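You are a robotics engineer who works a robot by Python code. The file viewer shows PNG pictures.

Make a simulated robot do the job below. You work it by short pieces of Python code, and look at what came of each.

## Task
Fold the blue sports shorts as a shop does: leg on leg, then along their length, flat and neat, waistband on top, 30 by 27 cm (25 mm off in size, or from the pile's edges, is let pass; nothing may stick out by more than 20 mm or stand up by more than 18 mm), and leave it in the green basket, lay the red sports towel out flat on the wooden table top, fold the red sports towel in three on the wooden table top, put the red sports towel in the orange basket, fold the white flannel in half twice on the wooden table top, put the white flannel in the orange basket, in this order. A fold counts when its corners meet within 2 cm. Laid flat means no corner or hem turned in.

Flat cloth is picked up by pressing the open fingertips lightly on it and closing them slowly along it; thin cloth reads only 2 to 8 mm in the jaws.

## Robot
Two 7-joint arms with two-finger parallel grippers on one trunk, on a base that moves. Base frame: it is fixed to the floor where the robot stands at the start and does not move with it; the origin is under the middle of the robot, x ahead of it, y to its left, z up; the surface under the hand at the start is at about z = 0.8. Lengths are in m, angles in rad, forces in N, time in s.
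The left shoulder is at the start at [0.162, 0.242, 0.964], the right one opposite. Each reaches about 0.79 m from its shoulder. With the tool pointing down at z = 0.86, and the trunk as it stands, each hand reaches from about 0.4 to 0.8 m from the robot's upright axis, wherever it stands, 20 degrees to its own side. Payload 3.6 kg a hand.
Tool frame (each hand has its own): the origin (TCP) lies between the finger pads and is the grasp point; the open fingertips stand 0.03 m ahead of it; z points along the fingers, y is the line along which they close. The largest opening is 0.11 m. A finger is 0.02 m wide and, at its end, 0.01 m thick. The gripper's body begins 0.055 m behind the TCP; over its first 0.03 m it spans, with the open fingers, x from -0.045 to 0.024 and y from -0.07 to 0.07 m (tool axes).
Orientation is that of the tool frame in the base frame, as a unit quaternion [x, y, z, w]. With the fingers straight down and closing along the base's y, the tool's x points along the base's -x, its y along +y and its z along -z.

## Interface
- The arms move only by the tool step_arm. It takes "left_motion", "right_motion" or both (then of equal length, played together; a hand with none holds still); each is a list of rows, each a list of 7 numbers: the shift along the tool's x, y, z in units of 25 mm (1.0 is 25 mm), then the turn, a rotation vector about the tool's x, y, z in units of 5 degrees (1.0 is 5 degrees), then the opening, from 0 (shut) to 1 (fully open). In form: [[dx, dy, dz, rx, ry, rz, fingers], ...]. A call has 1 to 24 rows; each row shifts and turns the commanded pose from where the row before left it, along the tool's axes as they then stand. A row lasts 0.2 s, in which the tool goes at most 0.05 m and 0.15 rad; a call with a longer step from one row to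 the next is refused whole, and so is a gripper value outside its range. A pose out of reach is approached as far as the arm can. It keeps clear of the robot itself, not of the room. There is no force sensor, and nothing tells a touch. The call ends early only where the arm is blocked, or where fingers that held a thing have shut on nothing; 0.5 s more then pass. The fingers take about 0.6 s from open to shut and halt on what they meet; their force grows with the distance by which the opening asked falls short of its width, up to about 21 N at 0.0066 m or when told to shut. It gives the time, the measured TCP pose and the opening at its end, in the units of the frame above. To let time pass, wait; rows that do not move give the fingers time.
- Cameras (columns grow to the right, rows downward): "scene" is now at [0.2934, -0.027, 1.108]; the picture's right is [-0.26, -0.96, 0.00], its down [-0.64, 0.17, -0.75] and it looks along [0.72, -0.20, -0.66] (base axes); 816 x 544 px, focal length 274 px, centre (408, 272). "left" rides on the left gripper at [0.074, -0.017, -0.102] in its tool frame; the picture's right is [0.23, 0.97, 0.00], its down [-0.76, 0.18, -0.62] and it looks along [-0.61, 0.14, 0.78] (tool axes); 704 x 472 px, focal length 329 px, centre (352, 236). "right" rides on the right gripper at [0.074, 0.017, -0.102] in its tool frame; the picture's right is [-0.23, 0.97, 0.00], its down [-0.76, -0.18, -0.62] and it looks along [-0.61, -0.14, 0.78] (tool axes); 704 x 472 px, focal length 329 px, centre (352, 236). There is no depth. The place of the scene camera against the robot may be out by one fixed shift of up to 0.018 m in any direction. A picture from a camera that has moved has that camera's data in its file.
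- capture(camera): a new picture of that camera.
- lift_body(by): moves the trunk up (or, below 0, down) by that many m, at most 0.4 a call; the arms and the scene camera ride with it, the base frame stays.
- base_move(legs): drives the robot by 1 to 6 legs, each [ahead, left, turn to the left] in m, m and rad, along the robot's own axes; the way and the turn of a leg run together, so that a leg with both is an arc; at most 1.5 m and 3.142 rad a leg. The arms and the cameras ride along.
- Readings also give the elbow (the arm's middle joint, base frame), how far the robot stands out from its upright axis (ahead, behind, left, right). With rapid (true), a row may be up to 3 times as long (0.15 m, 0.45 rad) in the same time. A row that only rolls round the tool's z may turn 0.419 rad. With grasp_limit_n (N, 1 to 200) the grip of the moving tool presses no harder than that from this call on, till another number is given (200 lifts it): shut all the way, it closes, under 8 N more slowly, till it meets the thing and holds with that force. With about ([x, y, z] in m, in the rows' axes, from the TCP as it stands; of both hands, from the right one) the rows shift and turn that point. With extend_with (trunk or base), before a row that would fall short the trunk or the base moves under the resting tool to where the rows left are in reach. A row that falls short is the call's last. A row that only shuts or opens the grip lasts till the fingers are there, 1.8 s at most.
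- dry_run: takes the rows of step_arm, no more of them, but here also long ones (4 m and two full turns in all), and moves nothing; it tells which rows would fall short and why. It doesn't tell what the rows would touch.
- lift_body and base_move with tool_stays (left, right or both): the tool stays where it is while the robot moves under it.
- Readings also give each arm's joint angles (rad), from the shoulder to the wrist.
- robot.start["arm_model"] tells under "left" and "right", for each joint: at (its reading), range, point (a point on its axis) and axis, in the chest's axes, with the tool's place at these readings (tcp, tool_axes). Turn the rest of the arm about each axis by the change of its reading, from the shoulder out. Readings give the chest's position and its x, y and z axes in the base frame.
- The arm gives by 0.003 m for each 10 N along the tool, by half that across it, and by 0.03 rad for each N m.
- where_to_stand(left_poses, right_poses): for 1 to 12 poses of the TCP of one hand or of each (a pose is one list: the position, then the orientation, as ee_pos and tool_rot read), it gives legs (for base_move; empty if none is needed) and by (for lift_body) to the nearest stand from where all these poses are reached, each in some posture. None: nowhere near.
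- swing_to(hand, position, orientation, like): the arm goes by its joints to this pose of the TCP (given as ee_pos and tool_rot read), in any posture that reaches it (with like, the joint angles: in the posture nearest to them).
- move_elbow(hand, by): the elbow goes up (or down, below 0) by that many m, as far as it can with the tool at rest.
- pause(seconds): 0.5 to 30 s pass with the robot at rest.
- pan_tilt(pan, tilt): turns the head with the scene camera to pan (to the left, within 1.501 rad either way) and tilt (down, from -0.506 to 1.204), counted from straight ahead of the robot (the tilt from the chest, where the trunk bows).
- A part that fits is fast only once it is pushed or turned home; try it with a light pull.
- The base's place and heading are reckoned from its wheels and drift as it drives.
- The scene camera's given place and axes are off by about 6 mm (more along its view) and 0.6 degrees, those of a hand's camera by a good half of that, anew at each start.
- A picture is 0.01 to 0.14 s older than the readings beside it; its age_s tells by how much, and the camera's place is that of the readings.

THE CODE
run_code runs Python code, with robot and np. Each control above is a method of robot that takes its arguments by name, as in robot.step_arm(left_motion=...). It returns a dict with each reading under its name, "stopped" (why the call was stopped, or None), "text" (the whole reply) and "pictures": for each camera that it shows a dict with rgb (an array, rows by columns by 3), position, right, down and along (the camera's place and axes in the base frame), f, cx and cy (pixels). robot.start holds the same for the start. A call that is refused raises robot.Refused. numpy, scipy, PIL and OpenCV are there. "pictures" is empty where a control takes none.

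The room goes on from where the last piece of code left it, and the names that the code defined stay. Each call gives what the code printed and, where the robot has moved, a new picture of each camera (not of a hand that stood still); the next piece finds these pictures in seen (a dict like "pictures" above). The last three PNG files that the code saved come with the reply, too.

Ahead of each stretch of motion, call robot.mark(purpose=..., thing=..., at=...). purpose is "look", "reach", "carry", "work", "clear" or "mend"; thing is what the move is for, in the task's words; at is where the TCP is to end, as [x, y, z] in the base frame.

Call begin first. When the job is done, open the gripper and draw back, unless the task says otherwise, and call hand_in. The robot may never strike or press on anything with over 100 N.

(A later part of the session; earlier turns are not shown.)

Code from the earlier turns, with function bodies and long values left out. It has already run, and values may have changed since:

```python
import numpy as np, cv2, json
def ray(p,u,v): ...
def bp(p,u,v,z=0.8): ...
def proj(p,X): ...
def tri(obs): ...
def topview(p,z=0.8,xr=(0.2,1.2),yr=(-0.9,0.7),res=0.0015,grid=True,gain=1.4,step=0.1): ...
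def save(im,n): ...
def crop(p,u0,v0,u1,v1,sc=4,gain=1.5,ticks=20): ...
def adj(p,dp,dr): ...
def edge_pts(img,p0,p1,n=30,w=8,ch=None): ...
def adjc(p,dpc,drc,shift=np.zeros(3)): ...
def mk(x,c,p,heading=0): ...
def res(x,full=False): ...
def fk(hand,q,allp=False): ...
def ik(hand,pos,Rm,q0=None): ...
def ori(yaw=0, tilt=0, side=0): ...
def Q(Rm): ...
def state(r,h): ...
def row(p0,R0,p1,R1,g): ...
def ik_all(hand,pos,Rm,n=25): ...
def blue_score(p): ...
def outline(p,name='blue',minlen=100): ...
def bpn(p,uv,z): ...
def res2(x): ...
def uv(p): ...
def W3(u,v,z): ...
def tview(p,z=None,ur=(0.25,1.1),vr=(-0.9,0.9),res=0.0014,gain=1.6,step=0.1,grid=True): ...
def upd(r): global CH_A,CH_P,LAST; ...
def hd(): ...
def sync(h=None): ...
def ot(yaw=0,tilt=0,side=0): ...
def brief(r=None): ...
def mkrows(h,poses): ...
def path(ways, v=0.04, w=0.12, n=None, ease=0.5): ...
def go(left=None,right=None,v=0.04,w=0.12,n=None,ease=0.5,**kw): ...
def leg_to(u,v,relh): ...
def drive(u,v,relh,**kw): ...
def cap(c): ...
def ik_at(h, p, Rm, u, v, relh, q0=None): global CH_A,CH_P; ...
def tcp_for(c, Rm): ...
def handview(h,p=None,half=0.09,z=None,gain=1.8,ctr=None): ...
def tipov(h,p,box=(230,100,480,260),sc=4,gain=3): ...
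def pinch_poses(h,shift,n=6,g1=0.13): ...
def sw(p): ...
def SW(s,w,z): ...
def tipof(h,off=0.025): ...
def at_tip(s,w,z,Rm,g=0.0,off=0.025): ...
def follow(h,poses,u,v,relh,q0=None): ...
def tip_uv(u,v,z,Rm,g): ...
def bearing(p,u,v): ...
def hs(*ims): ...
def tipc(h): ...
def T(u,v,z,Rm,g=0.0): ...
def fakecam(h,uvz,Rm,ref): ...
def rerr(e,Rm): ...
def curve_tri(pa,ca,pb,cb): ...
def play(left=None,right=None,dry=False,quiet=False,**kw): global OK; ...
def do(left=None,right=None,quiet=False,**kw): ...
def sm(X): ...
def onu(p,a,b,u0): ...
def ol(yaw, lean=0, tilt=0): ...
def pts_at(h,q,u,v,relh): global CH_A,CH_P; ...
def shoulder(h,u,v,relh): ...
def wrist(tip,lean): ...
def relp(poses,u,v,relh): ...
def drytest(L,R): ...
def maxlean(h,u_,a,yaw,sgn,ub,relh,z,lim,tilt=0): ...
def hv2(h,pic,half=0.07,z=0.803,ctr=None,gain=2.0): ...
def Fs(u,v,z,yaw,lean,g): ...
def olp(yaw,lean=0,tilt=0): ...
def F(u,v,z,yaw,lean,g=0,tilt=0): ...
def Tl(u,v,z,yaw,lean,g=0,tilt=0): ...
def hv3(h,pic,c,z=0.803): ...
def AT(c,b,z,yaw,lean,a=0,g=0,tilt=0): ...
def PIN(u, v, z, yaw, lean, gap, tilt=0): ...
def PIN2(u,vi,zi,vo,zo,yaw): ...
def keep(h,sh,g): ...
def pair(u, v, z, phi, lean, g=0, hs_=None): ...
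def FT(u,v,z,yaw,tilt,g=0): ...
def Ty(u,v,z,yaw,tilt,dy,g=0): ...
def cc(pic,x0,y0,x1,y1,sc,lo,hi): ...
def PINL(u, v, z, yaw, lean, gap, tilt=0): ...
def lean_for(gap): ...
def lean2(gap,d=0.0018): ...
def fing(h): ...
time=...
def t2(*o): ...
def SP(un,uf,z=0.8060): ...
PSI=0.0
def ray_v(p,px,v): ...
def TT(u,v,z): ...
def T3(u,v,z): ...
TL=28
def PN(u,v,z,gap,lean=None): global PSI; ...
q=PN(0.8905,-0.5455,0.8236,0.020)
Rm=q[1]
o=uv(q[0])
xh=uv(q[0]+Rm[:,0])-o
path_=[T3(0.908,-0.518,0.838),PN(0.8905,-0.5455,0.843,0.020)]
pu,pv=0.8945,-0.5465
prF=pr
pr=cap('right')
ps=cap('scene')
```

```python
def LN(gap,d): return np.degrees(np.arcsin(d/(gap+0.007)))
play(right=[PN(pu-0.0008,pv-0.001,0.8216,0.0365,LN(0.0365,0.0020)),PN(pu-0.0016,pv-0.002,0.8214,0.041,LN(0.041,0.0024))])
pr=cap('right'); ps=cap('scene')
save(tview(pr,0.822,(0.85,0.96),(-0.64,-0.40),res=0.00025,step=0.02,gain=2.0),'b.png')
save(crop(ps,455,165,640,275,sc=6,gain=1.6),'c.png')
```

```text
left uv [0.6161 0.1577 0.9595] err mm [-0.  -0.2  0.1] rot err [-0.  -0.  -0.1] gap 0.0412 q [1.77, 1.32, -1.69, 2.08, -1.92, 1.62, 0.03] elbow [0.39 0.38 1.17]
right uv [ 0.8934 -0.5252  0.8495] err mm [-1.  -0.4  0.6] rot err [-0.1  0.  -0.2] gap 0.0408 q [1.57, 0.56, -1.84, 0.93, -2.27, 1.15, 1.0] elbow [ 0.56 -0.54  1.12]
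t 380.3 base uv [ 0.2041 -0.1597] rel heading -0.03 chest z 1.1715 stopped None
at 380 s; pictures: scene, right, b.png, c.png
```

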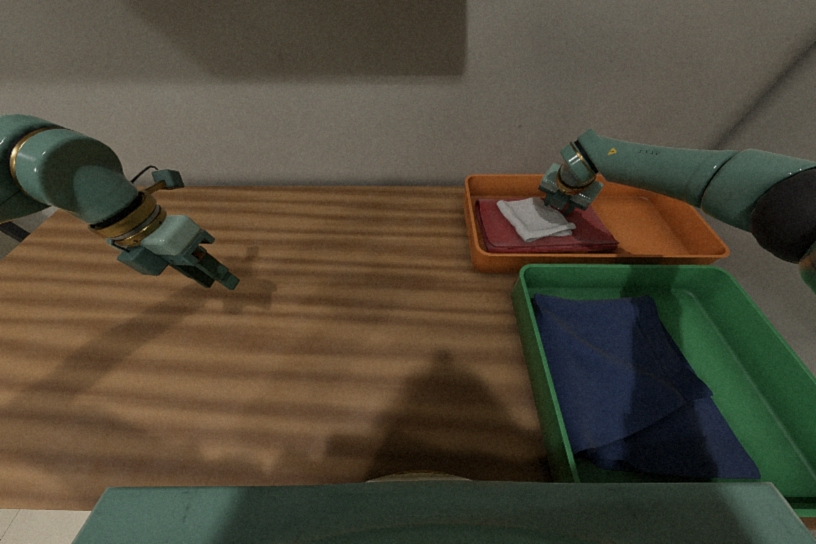

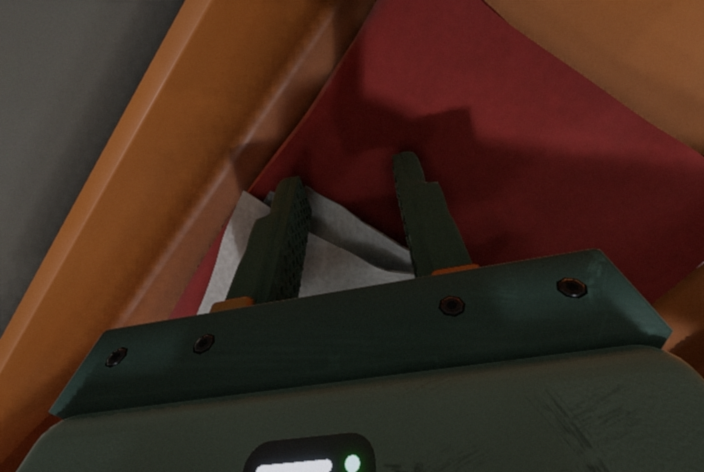

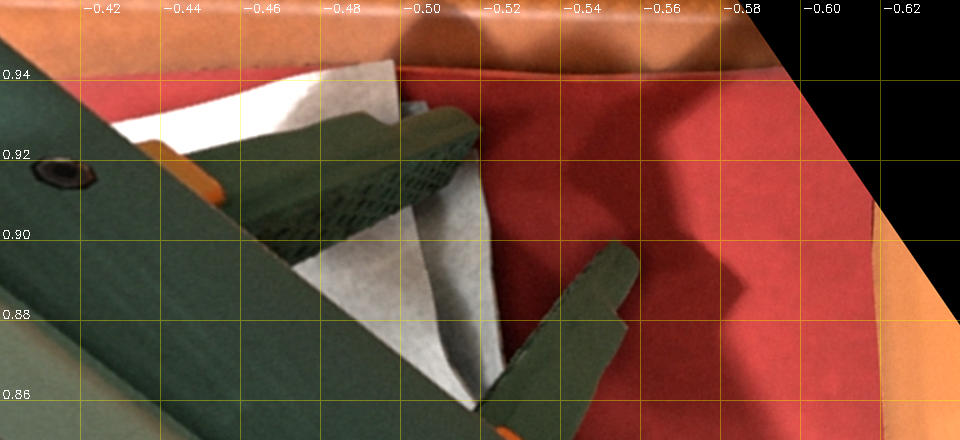

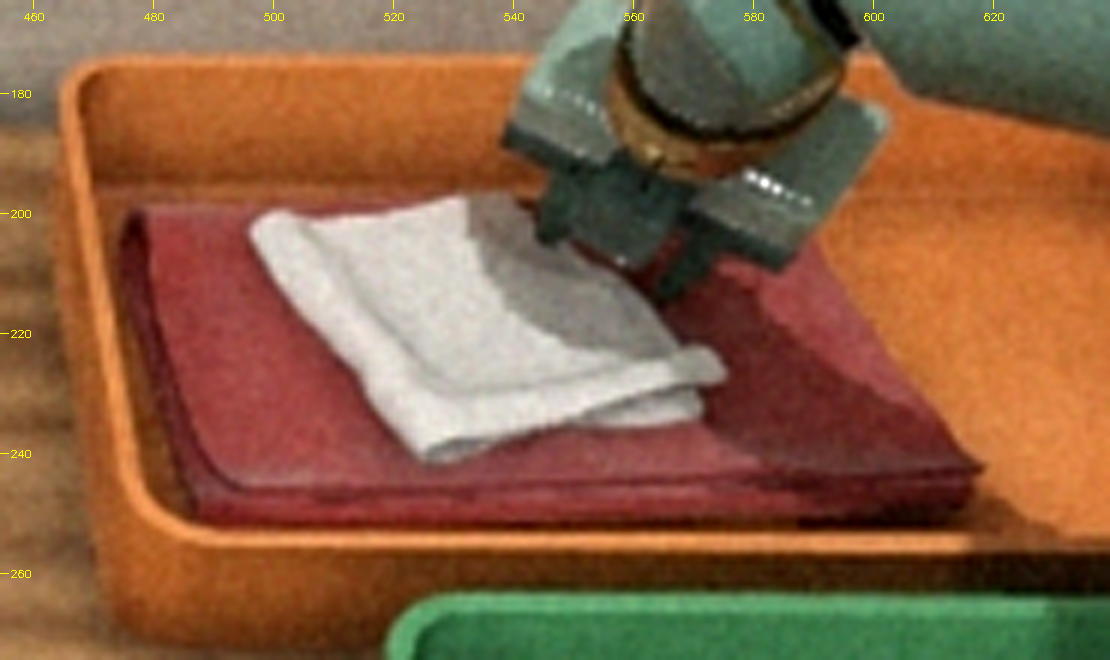

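```python
prG=pr
hv=Tl(0.918,-0.462,0.855,-195,0,0,26)
go(right=[PN(pu-0.0016,pv-0.002,0.832,0.041,LN(0.041,0.0024)),PN(pu,pv+0.01,0.852,0.03),hv],dry=True); print(OK)
if OK:
    robot.mark(purpose="mend",thing="white flannel",at=[float(x) for x in hv[0]])
    do(right=[PN(pu-0.0016,pv-0.002,0.832,0.041,LN(0.041,0.0024)),PN(pu,pv+0.01,0.852,0.03),hv],v=0.014,w=0.1)
    time.sleep(1.5)
    pr=cap('right'); ps=cap('scene')
    save(tview(pr,0.824,(0.85,0.97),(-0.60,-0.36),res=0.00025,step=0.02,gain=2.0),'b.png')
    ims=[cap('scene')['rgb'].astype(float) for _ in range(5)]
    pm=dict(ps); pm['rgb']=np.mean(ims,0).astype(np.uint8)
    save(crop(pm,480,175,600,260,sc=9,gain=1.6,ticks=10),'c.png')
```

```text
True
left uv [0.6163 0.1576 0.9595] err mm [ 0.2 -0.3  0.1] rot err [-0.  -0.  -0.1] gap 0.0412 q [1.77, 1.32, -1.69, 2.08, -1.92, 1.62, 0.03] elbow [0.39 0.38 1.17]
right uv [ 0.9047 -0.4615  0.882 ] err mm [-0.1  0.5  0. ] rot err [-0.1 -0.1 -0.1] gap 0.0 q [1.6, 0.59, -1.74, 1.02, -2.05, 1.05, 0.52] elbow [ 0.56 -0.55  1.13]
t 382.3 base uv [ 0.2041 -0.1597] rel heading -0.03 chest z 1.1715 stopped None
at 382 s; pictures: scene, right, b.png, c.png
```

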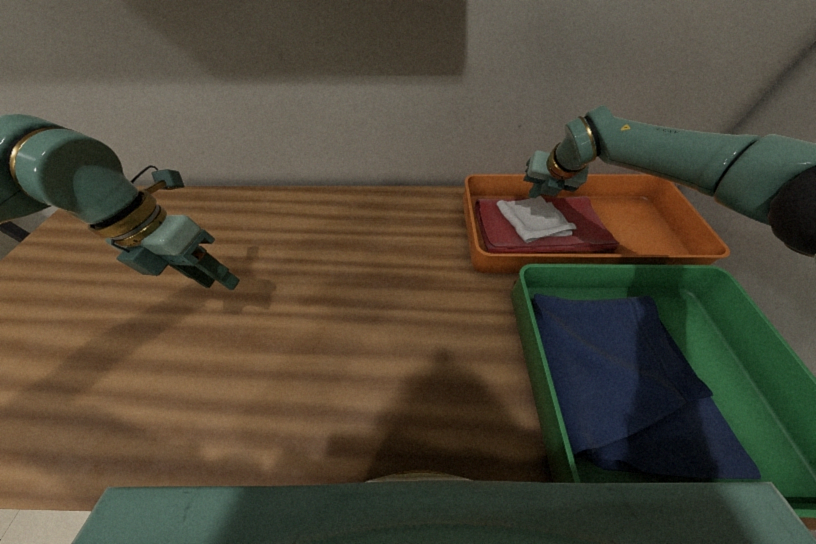

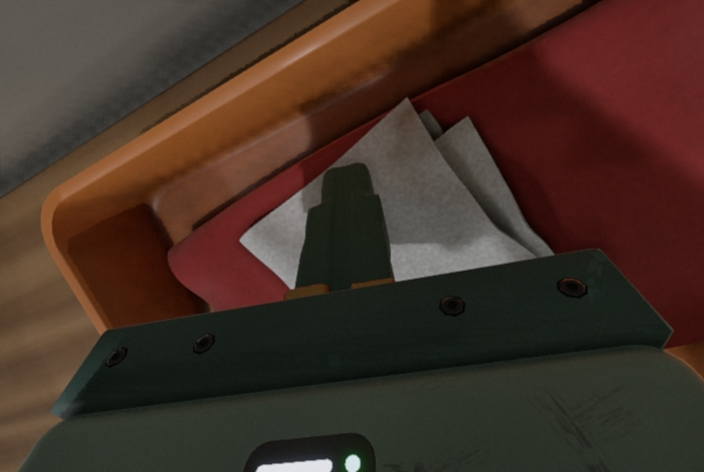

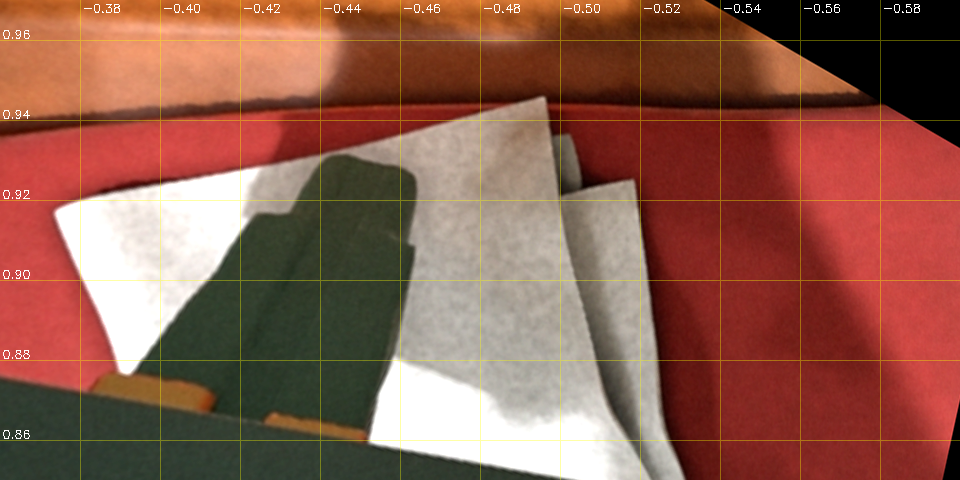

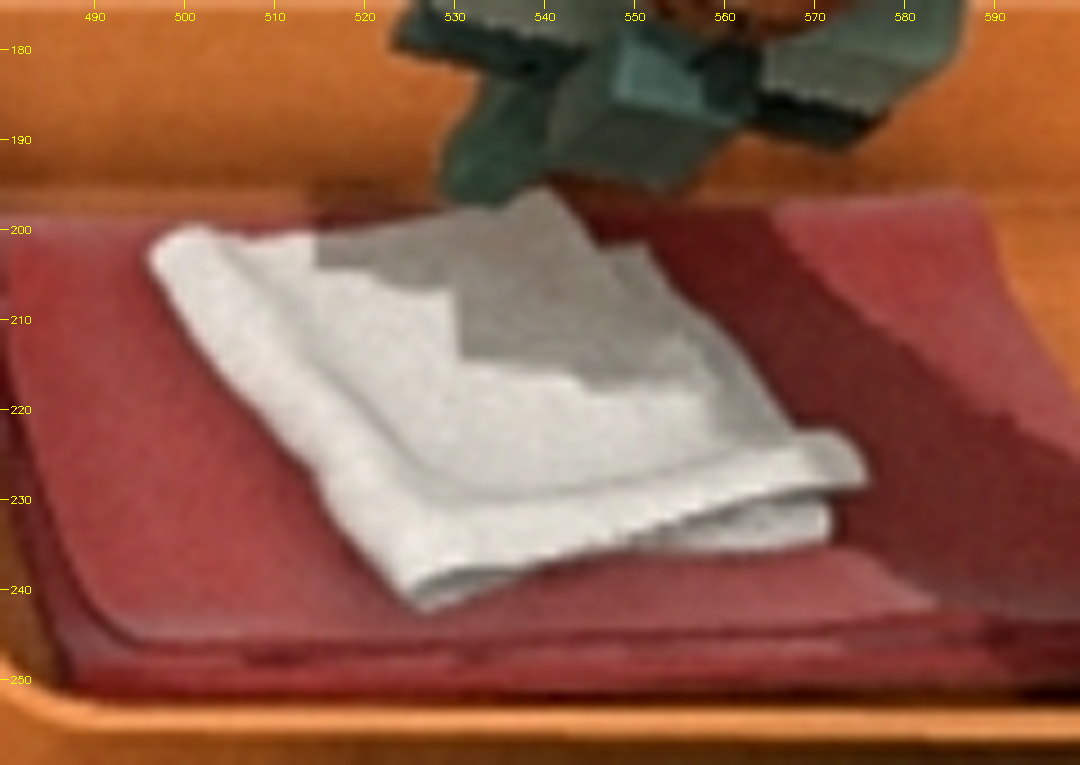

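```python
prH=pr
def PN(u,v,z,gap,d=0.0017,psi=-25.0):
    global PSI
    PSI=psi
    p=PINL(u,v,z,-180,LN(gap,d),gap,TL)
    PSI=0.0
    return p
pu,pv=0.9096,-0.5412
path_=[PN(pu,pv+0.02,0.85,0.018),PN(pu,pv,0.834,0.018)]
go(right=path_+[PN(pu,pv,0.8214,0.018),PN(pu,pv,0.8214,0.031),PN(pu,pv,0.85,0.031)],dry=True); print(OK)
if OK:
    robot.mark(purpose="mend",thing="white flannel",at=[float(x) for x in PN(pu,pv,0.8214,0.018)[0]])
    do(right=path_,v=0.016,w=0.1)
    pr=cap('right')
    save(tview(pr,0.822,(0.86,0.96),(-0.60,-0.44),res=0.0002,step=0.01,gain=2.0),'b.png')
```

```text
True
left uv [0.6163 0.1576 0.9595] err mm [ 0.2 -0.3  0.1] rot err [0. 0. 0.] gap 0.0412 q [1.77, 1.32, -1.69, 2.08, -1.92, 1.62, 0.03] elbow [0.39 0.38 1.17]
right uv [ 0.8994 -0.5291  0.8608] err mm [-0.5 -0.4 -0.2] rot err [0. 0. 0.] gap 0.018 q [1.59, 0.64, -1.82, 0.98, -2.13, 1.01, 0.72] elbow [ 0.55 -0.56  1.12]
t 383.9 base uv [ 0.2041 -0.1597] rel heading -0.03 chest z 1.171 stopped None
at 384 s; pictures: scene, right, b.png
```

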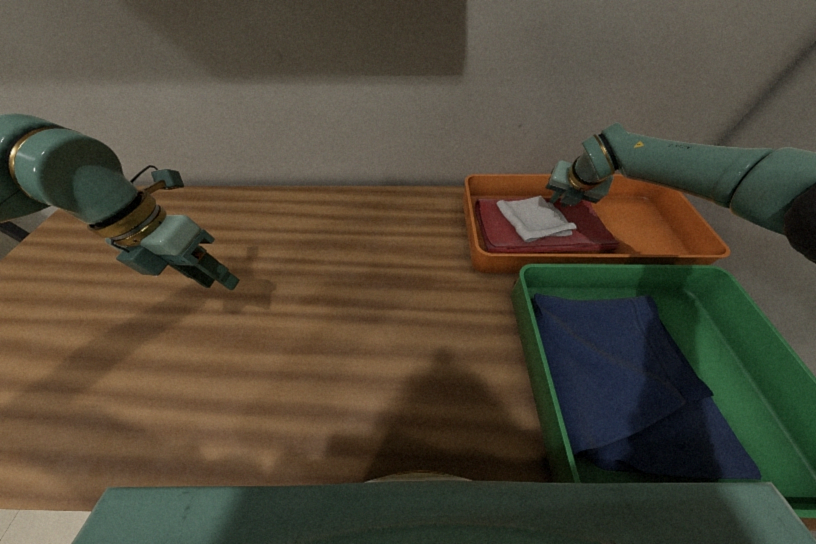

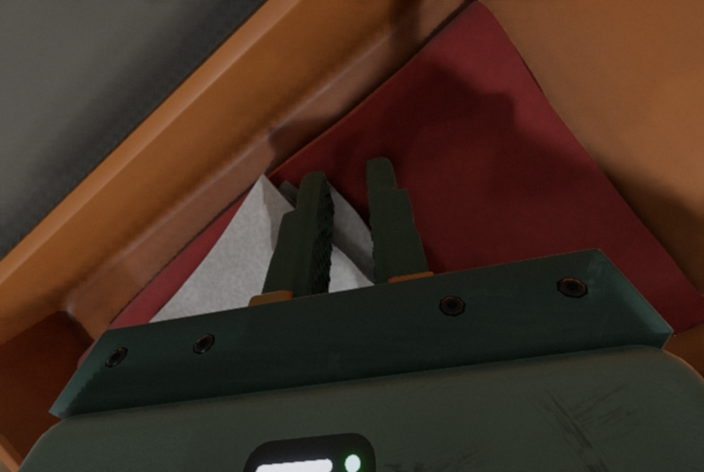

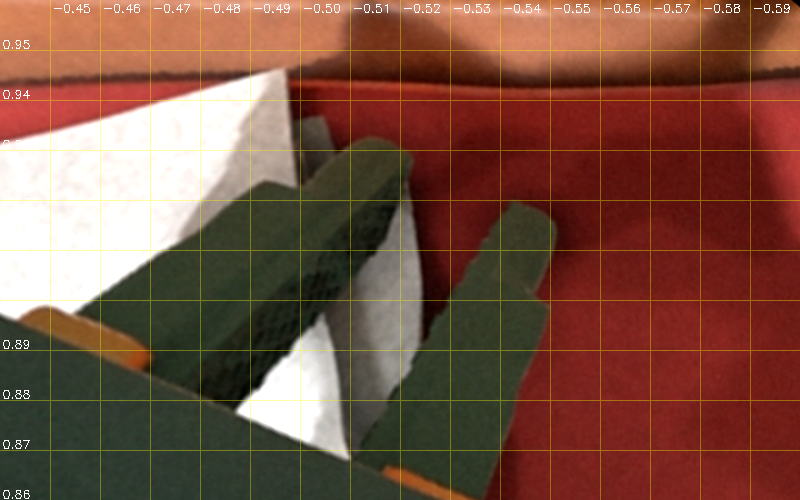

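```python
q=PN(pu,pv,0.834,0.018); Rm=q[1]; tc=q[0]+0.03*Rm[:,2]
for sx in (0.009,-0.009):
    for sy in (1,-1):
        X=tc+sx*Rm[:,0]+sy*0.009*Rm[:,1]
        print(sx,sy,np.round(uv(X),4),np.round(proj(pr,X),1), 'landed px',np.round(proj(pr,X+np.array([0,0,-0.0115])),1))
save(crop(pr,260,140,420,260,sc=7,gain=2.5,ticks=10),'a.png')
```

```text
0.009 1 [ 0.9167 -0.5448  0.8382] [370.4 163.6] landed px [373.6 163.8]
0.009 -1 [ 0.9243 -0.5285  0.8394] [329.2 172.2] landed px [335.3 171.8]
-0.009 1 [ 0.9025 -0.5376  0.8298] [378.1 199.1] landed px [380.5 196.8]
-0.009 -1 [ 0.9101 -0.5213  0.831 ] [339.7 206.5] landed px [344.7 203.7]
at 384 s; pictures: a.png
```

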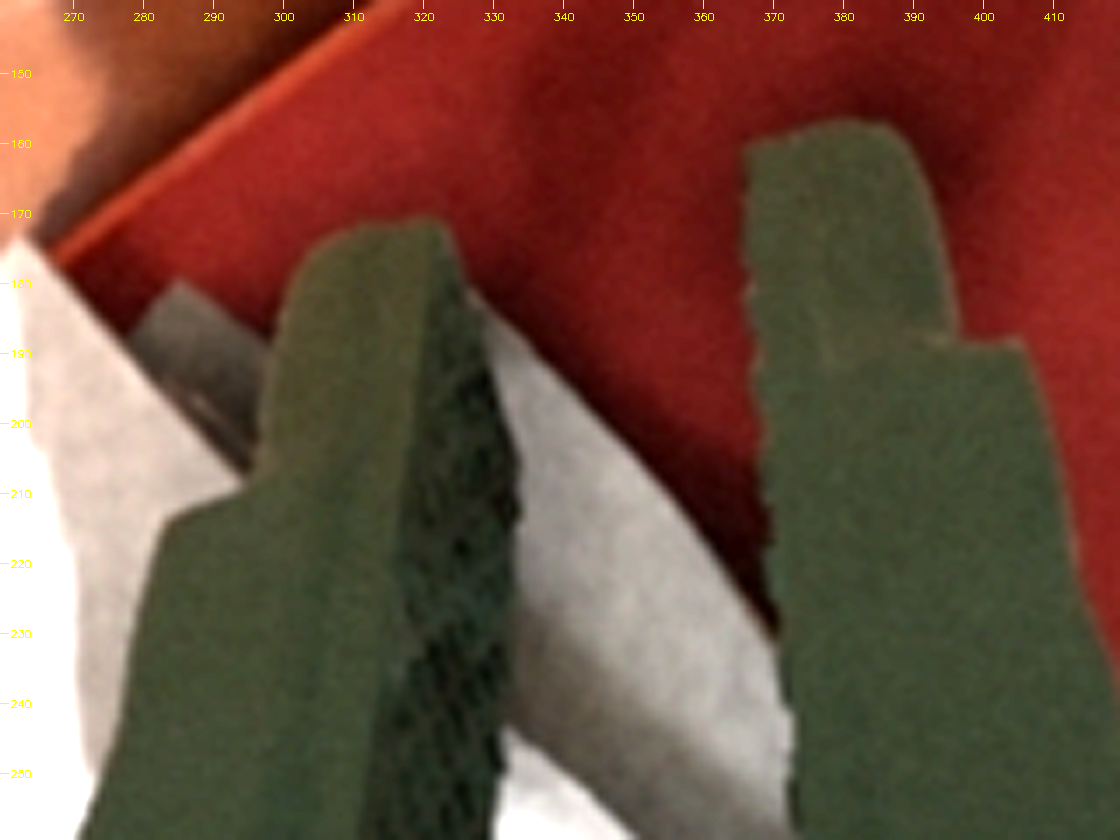

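```python
print('2nd hem',uv(bp(pr,284,194,0.824)),uv(bp(pr,291,200,0.824)))
pv=-0.5452
play(right=[PN(pu,pv,0.828,0.018),PN(pu,pv,0.823,0.018),PN(pu,pv,0.8212,0.018)])
prI=cap('right')
play(right=[PN(pu,pv,0.8212,0.022),PN(pu,pv,0.8212,0.026),PN(pu,pv,0.8212,0.030)])
pr=cap('right')
save(tview(prI,0.822,(0.86,0.96),(-0.63,-0.44),res=0.0002,step=0.01,gain=2.0),'a.png')
save(tview(pr,0.822,(0.86,0.96),(-0.63,-0.44),res=0.0002,step=0.01,gain=2.0),'b.png')
```

```text
2nd hem [ 0.93160592 -0.50020842  0.824     ] [ 0.92717074 -0.5013113   0.824     ]
left uv [0.616  0.1576 0.9596] err mm [-0.1 -0.3  0.2] rot err [-0.  -0.  -0.1] gap 0.0412 q [1.77, 1.32, -1.69, 2.08, -1.92, 1.62, 0.03] elbow [0.39 0.38 1.17]
right uv [ 0.8998 -0.5331  0.8491] err mm [-0.  -0.3  0.9] rot err [-0.1 -0.1 -0.1] gap 0.018 q [1.56, 0.63, -1.81, 0.94, -2.12, 0.98, 0.71] elbow [ 0.55 -0.56  1.12]
t 384.8 base uv [ 0.2041 -0.1597] rel heading -0.03 chest z 1.1711 stopped None
left uv [0.6161 0.1576 0.9595] err mm [ 0.  -0.3  0.1] rot err [-0.  -0.  -0.1] gap 0.0412 q [1.77, 1.32, -1.69, 2.08, -1.92, 1.62, 0.03] elbow [0.39 0.38 1.17]
right uv [ 0.9023 -0.528   0.8491] err mm [-0.4 -1.2  0.8] rot err [ 0.1 -0.  -0.1] gap 0.0296 q [1.56, 0.6, -1.82, 0.92, -2.13, 1.0, 0.71] elbow [ 0.55 -0.56  1.12]
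t 385.6 base uv [ 0.2041 -0.1597] rel heading -0.03 chest z 1.171 stopped None
at 386 s; pictures: scene, right, a.png, b.png
```

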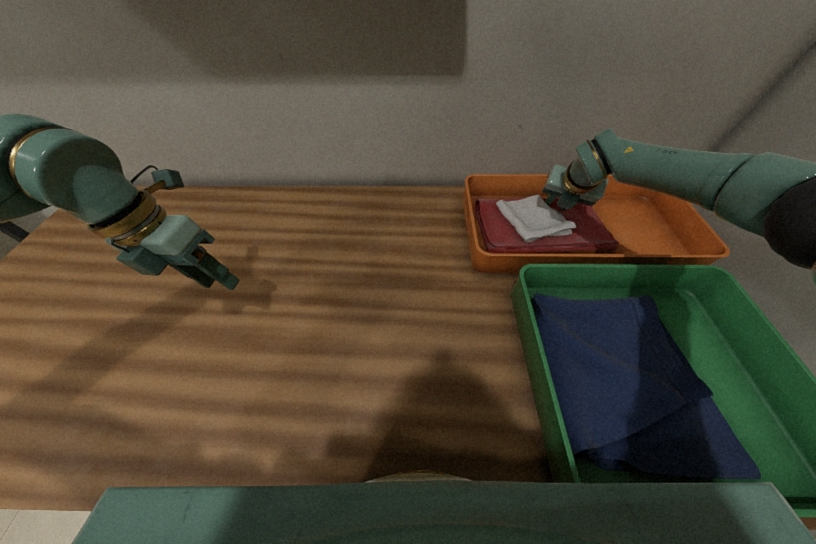

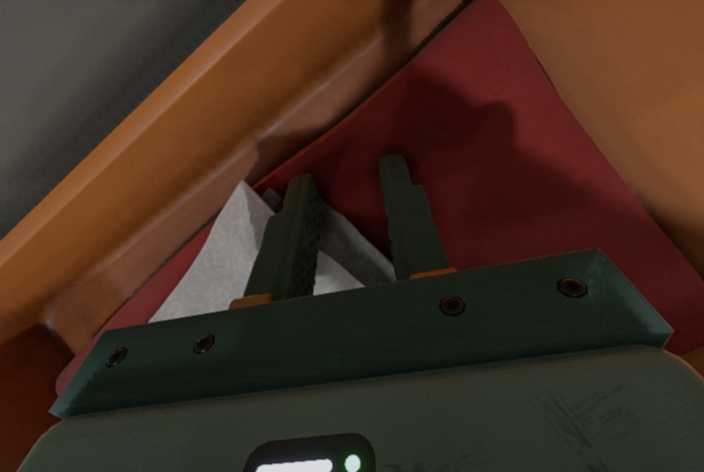

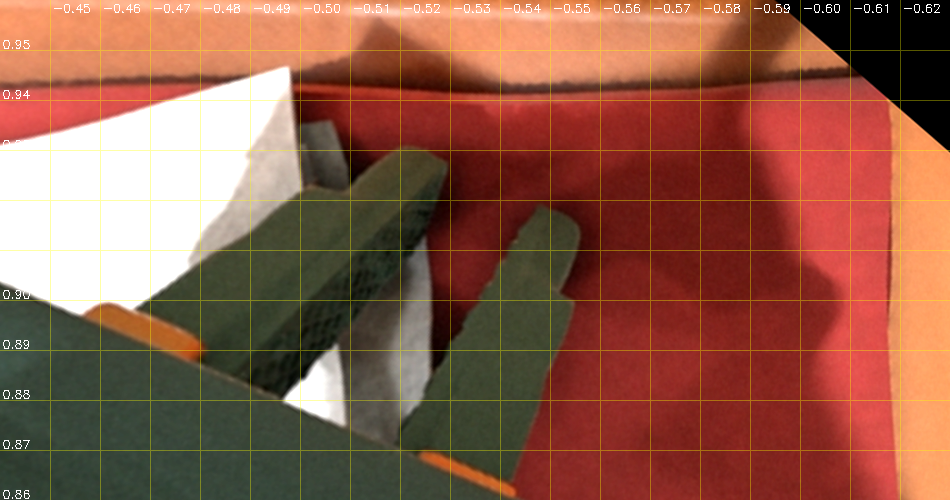

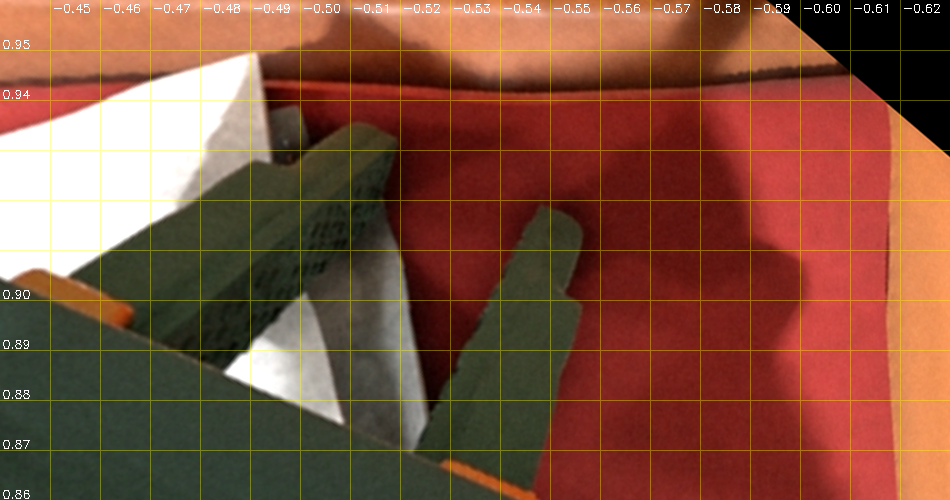

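```python
pu2,pv2=0.911,-0.5472
play(right=[PN(pu,pv,0.826,0.030),PN(pu,pv,0.831,0.030),PN(pu2,pv2,0.831,0.022,0.001),PN(pu2,pv2,0.830,0.015,0.0008),PN(pu2,pv2,0.825,0.015,0.0008),PN(pu2,pv2,0.8214,0.015,0.0008)])
prI=cap('right')
save(tview(prI,0.822,(0.86,0.96),(-0.63,-0.44),res=0.0002,step=0.01,gain=2.0),'a.png')
save(crop(prI,240,140,420,260,sc=6,gain=2.5,ticks=10),'b.png')
```

```text
left uv [0.616  0.1576 0.9597] err mm [-0.1 -0.3  0.3] rot err [-0.  -0.  -0.1] gap 0.0412 q [1.77, 1.32, -1.69, 2.08, -1.92, 1.62, 0.03] elbow [0.39 0.38 1.17]
right uv [ 0.9009 -0.5359  0.8486] err mm [-0.1 -0.5  0.5] rot err [ 0.1 -0.4  0.1] gap 0.0146 q [1.56, 0.61, -1.82, 0.92, -2.13, 1.0, 0.7] elbow [ 0.55 -0.56  1.12]
t 387.2 base uv [ 0.2041 -0.1597] rel heading -0.03 chest z 1.1711 stopped None
at 387 s; pictures: scene, right, a.png, b.png
```

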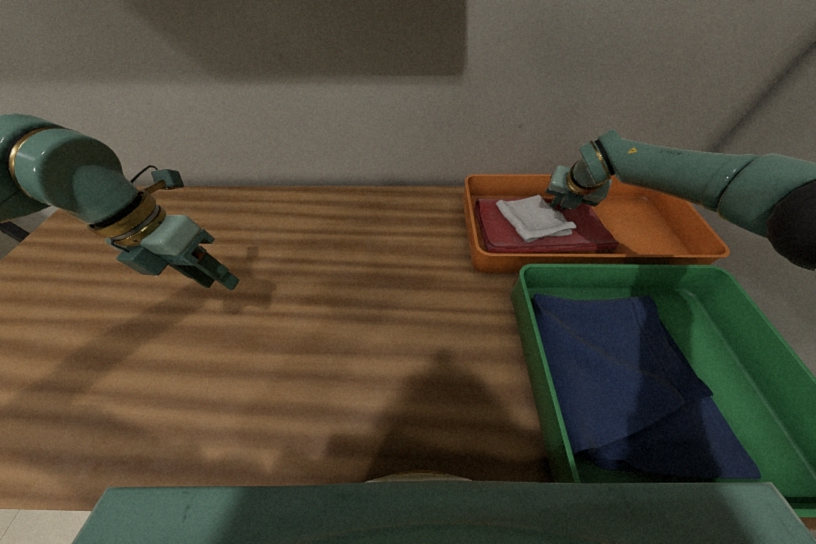

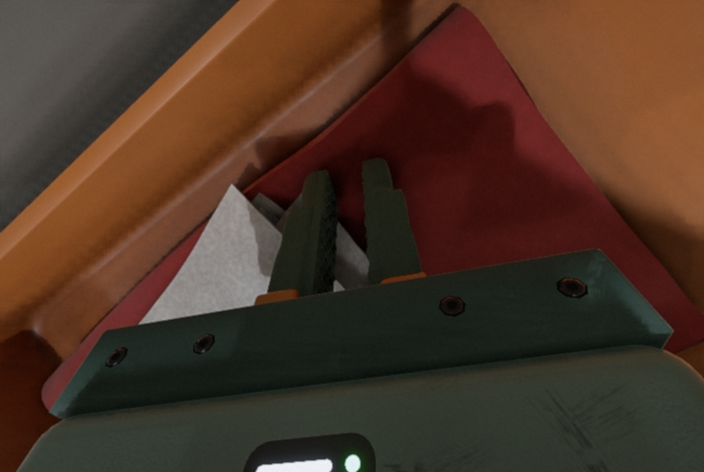

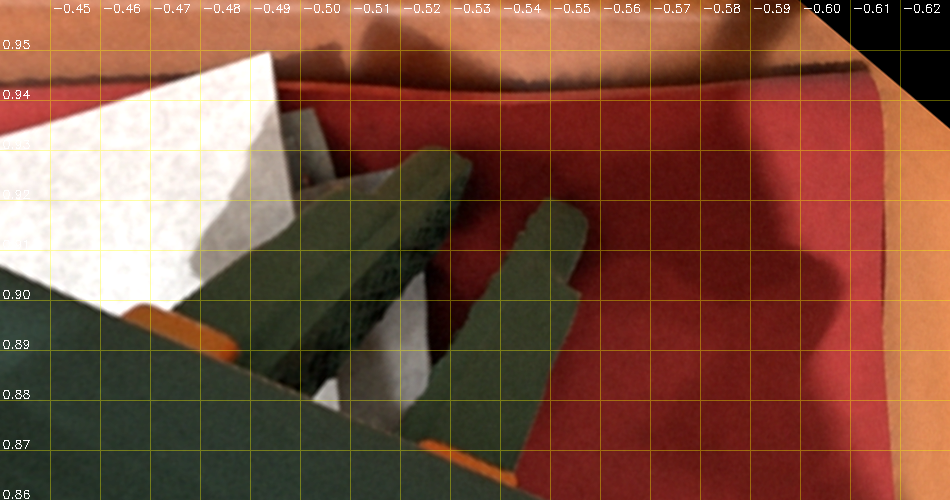

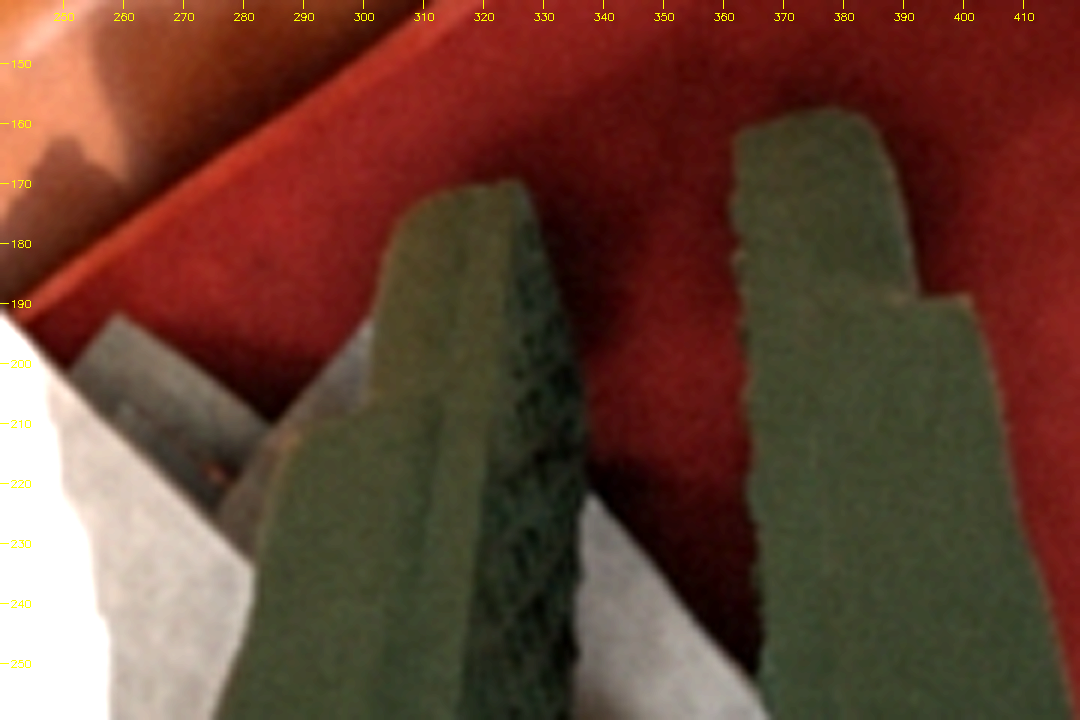

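```python
play(right=[PN(pu2,pv2,0.8210,0.0185,0.0009),PN(pu2,pv2,0.8210,0.022,0.001),PN(pu2,pv2,0.8210,0.0255,0.0011),PN(pu2,pv2,0.8210,0.029,0.0012)])
pr=cap('right'); ps=cap('scene')
save(tview(pr,0.822,(0.86,0.96),(-0.63,-0.44),res=0.0002,step=0.01,gain=2.0),'a.png')
save(crop(pr,220,140,420,270,sc=5,gain=2.5,ticks=10),'b.png')
save(crop(ps,470,175,630,260,sc=7,gain=1.6,ticks=10),'c.png')
```

```text
left uv [0.6159 0.1574 0.9596] err mm [-0.1 -0.5  0.2] rot err [-0.  -0.  -0.1] gap 0.0412 q [1.77, 1.32, -1.69, 2.08, -1.92, 1.62, 0.03] elbow [0.39 0.38 1.17]
right uv [ 0.903  -0.53    0.8485] err mm [-1.  -1.1  0.5] rot err [ 0.1 -0.2  0. ] gap 0.0286 q [1.56, 0.59, -1.82, 0.9, -2.14, 1.0, 0.7] elbow [ 0.55 -0.55  1.11]
t 388.2 base uv [ 0.2041 -0.1597] rel heading -0.03 chest z 1.171 stopped None
at 388 s; pictures: scene, right, a.png, b.png, c.png
```

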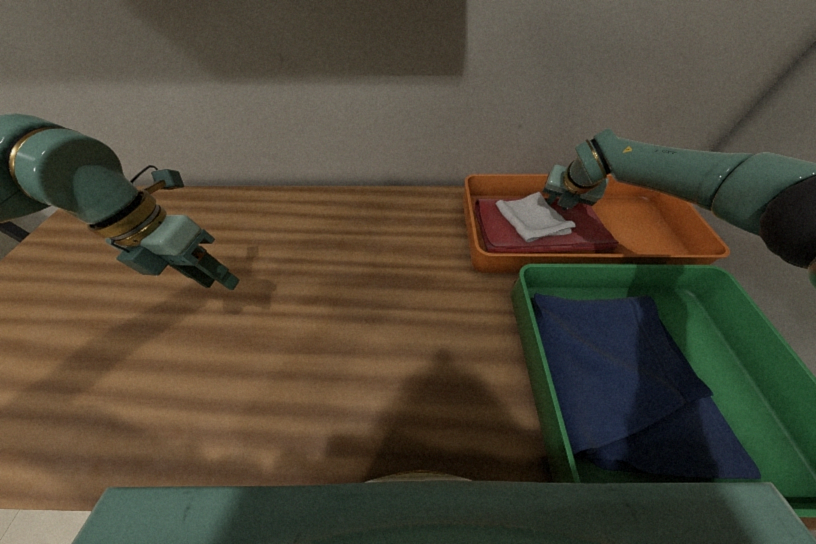

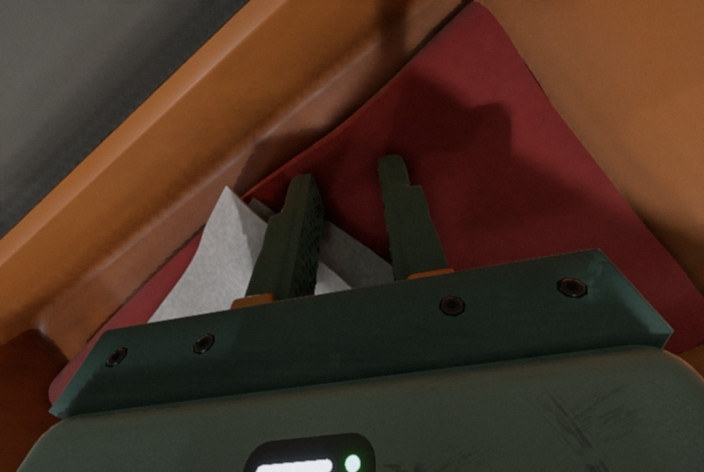

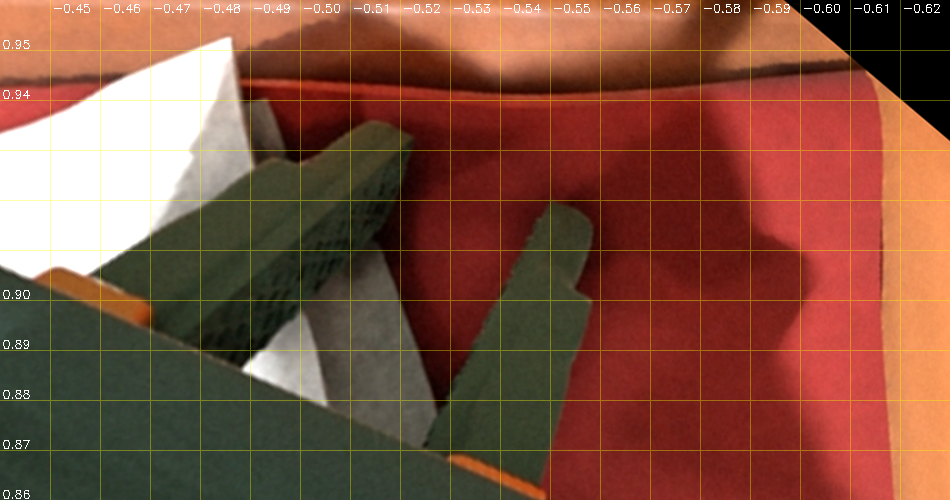

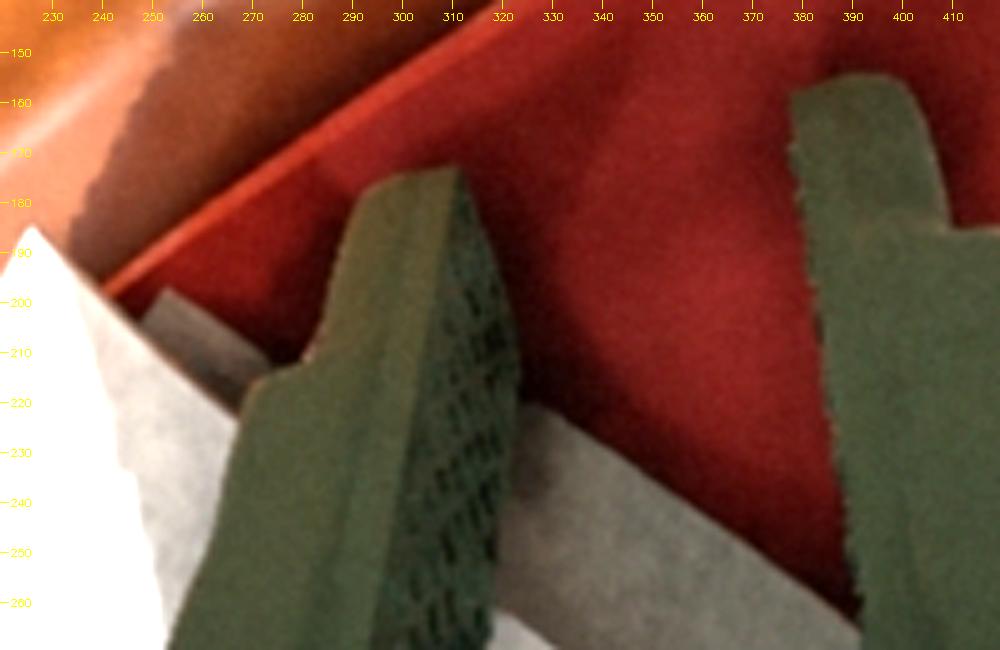

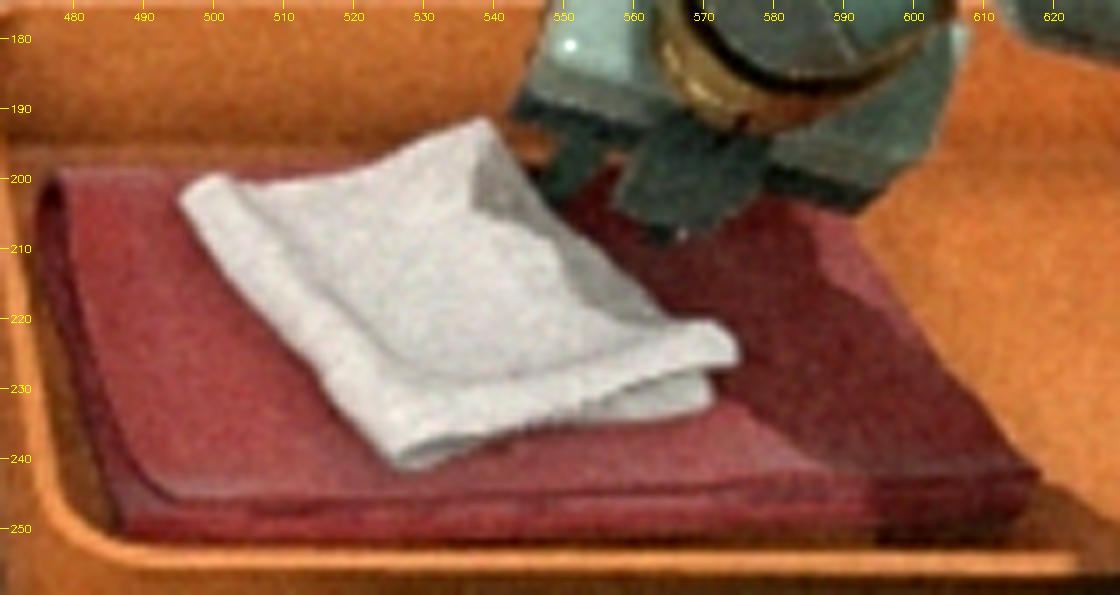

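```python
def T4(u,v,z): return Tl(u,v,z,-262,-8,0,26)
hv=T4(0.915,-0.541,0.842)
path_=[PN(pu2,pv2,0.830,0.029,0.0012),PN(pu2,pv2-0.002,0.848,0.024,0.0012),hv]
go(right=path_+[T4(0.917,-0.537,0.8227),T4(0.922,-0.518,0.8227),T4(0.92,-0.53,0.85)],dry=True); print(OK)
if OK:
    robot.mark(purpose="mend",thing="white flannel",at=[float(x) for x in hv[0]])
    do(right=path_,v=0.012,w=0.14)
    time.sleep(1.0)
    pr=cap('right'); ps=cap('scene')
    save(tview(pr,0.822,(0.85,0.96),(-0.60,-0.42),res=0.0002,step=0.01,gain=2.0),'a.png')
    save(crop(ps,470,175,630,260,sc=7,gain=1.6,ticks=10),'c.png')
```

```text
True
left uv [0.6163 0.1577 0.9594] err mm [ 0.2 -0.2  0. ] rot err [-0.  -0.  -0.1] gap 0.0412 q [1.77, 1.32, -1.69, 2.08, -1.92, 1.62, 0.03] elbow [0.39 0.38 1.17]
right uv [ 0.9017 -0.5378  0.8678] err mm [-0.1 -0.6 -0.9] rot err [-0.  -0.3 -0.4] gap 0.0 q [1.53, 0.65, -1.65, 0.95, -2.2, 1.09, 1.55] elbow [ 0.54 -0.57  1.11]
t 390.8 base uv [ 0.2041 -0.1597] rel heading -0.03 chest z 1.171 stopped None
at 391 s; pictures: scene, right, a.png, c.png
```

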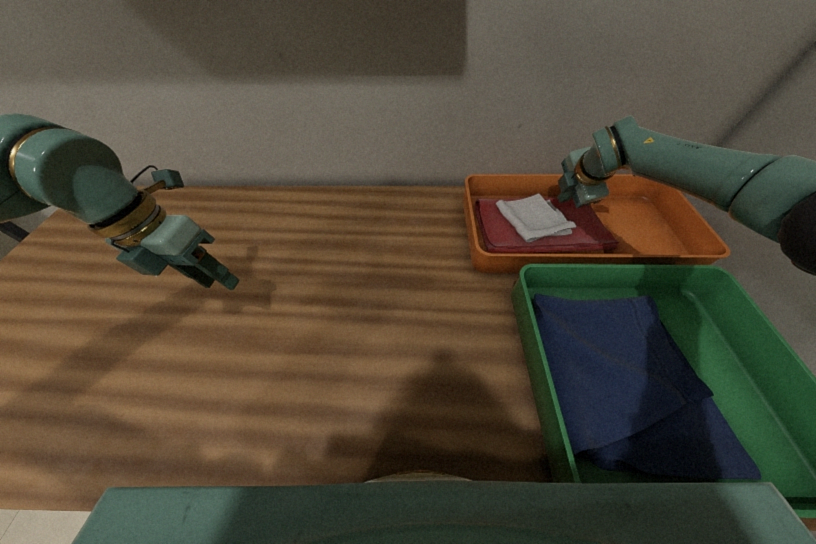

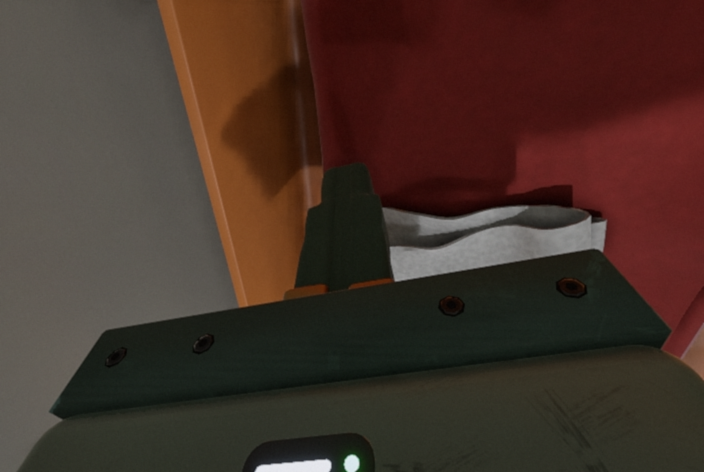

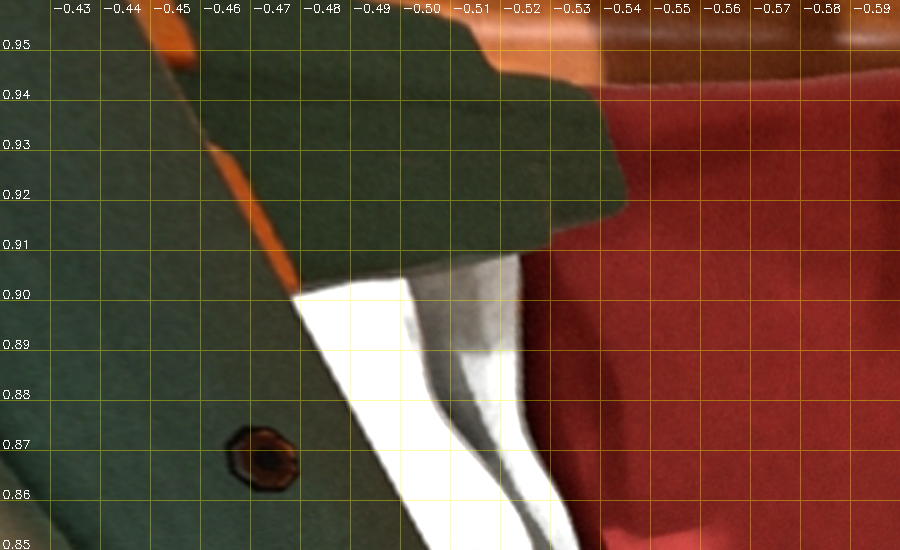

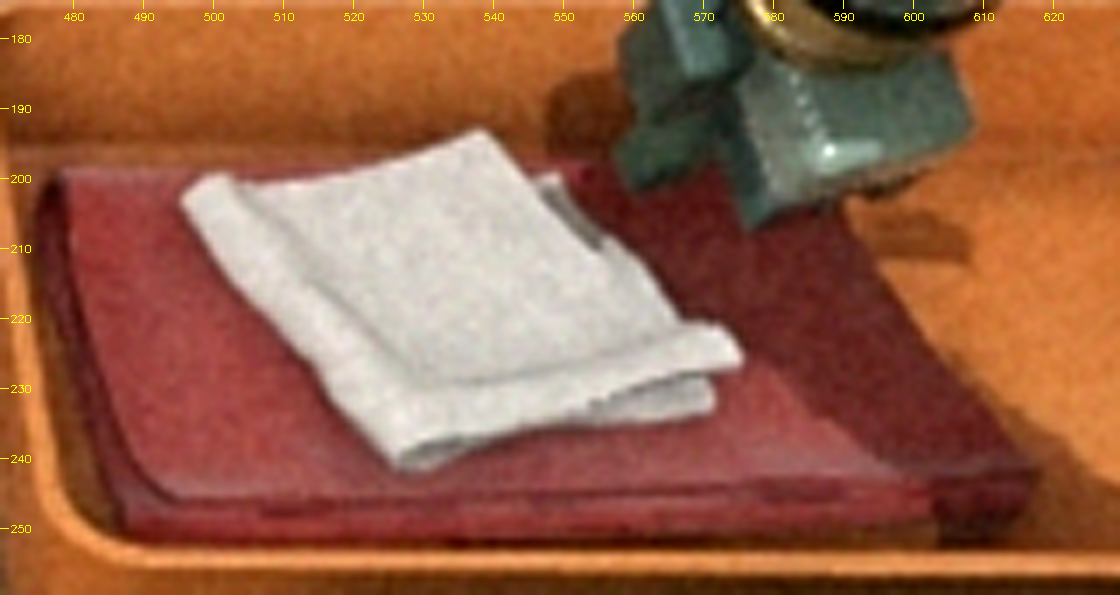

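```python
prJ=pr
play(right=[T4(0.9145,-0.540,0.834),T4(0.914,-0.539,0.827),T4(0.914,-0.539,0.8236)])
pr=cap('right'); ps=cap('scene')
print(t2((prJ,388,207),(pr,388,207)))
save(crop(pr,300,140,620,290,sc=3,gain=2.3,ticks=20),'a.png')
save(crop(ps,470,175,630,260,sc=7,gain=1.6,ticks=10),'c.png')
```

```text
left uv [0.6162 0.1576 0.9595] err mm [ 0.1 -0.3  0.1] rot err [-0.  -0.  -0.1] gap 0.0412 q [1.77, 1.32, -1.69, 2.08, -1.92, 1.62, 0.03] elbow [0.39 0.38 1.17]
right uv [ 0.9009 -0.5352  0.85  ] err mm [ 0.1  0.  -0.3] rot err [-0.1 -0.2 -0.2] gap 0.0 q [1.49, 0.63, -1.64, 0.92, -2.2, 1.05, 1.56] elbow [ 0.54 -0.56  1.1 ]
t 391.7 base uv [ 0.2041 -0.1597] rel heading -0.03 chest z 1.171 stopped None
(array([-1.4654, -3.7999,  7.0009]), [array([0., 0.]), array([-0., -0.])])
at 392 s; pictures: scene, right, a.png, c.png
```

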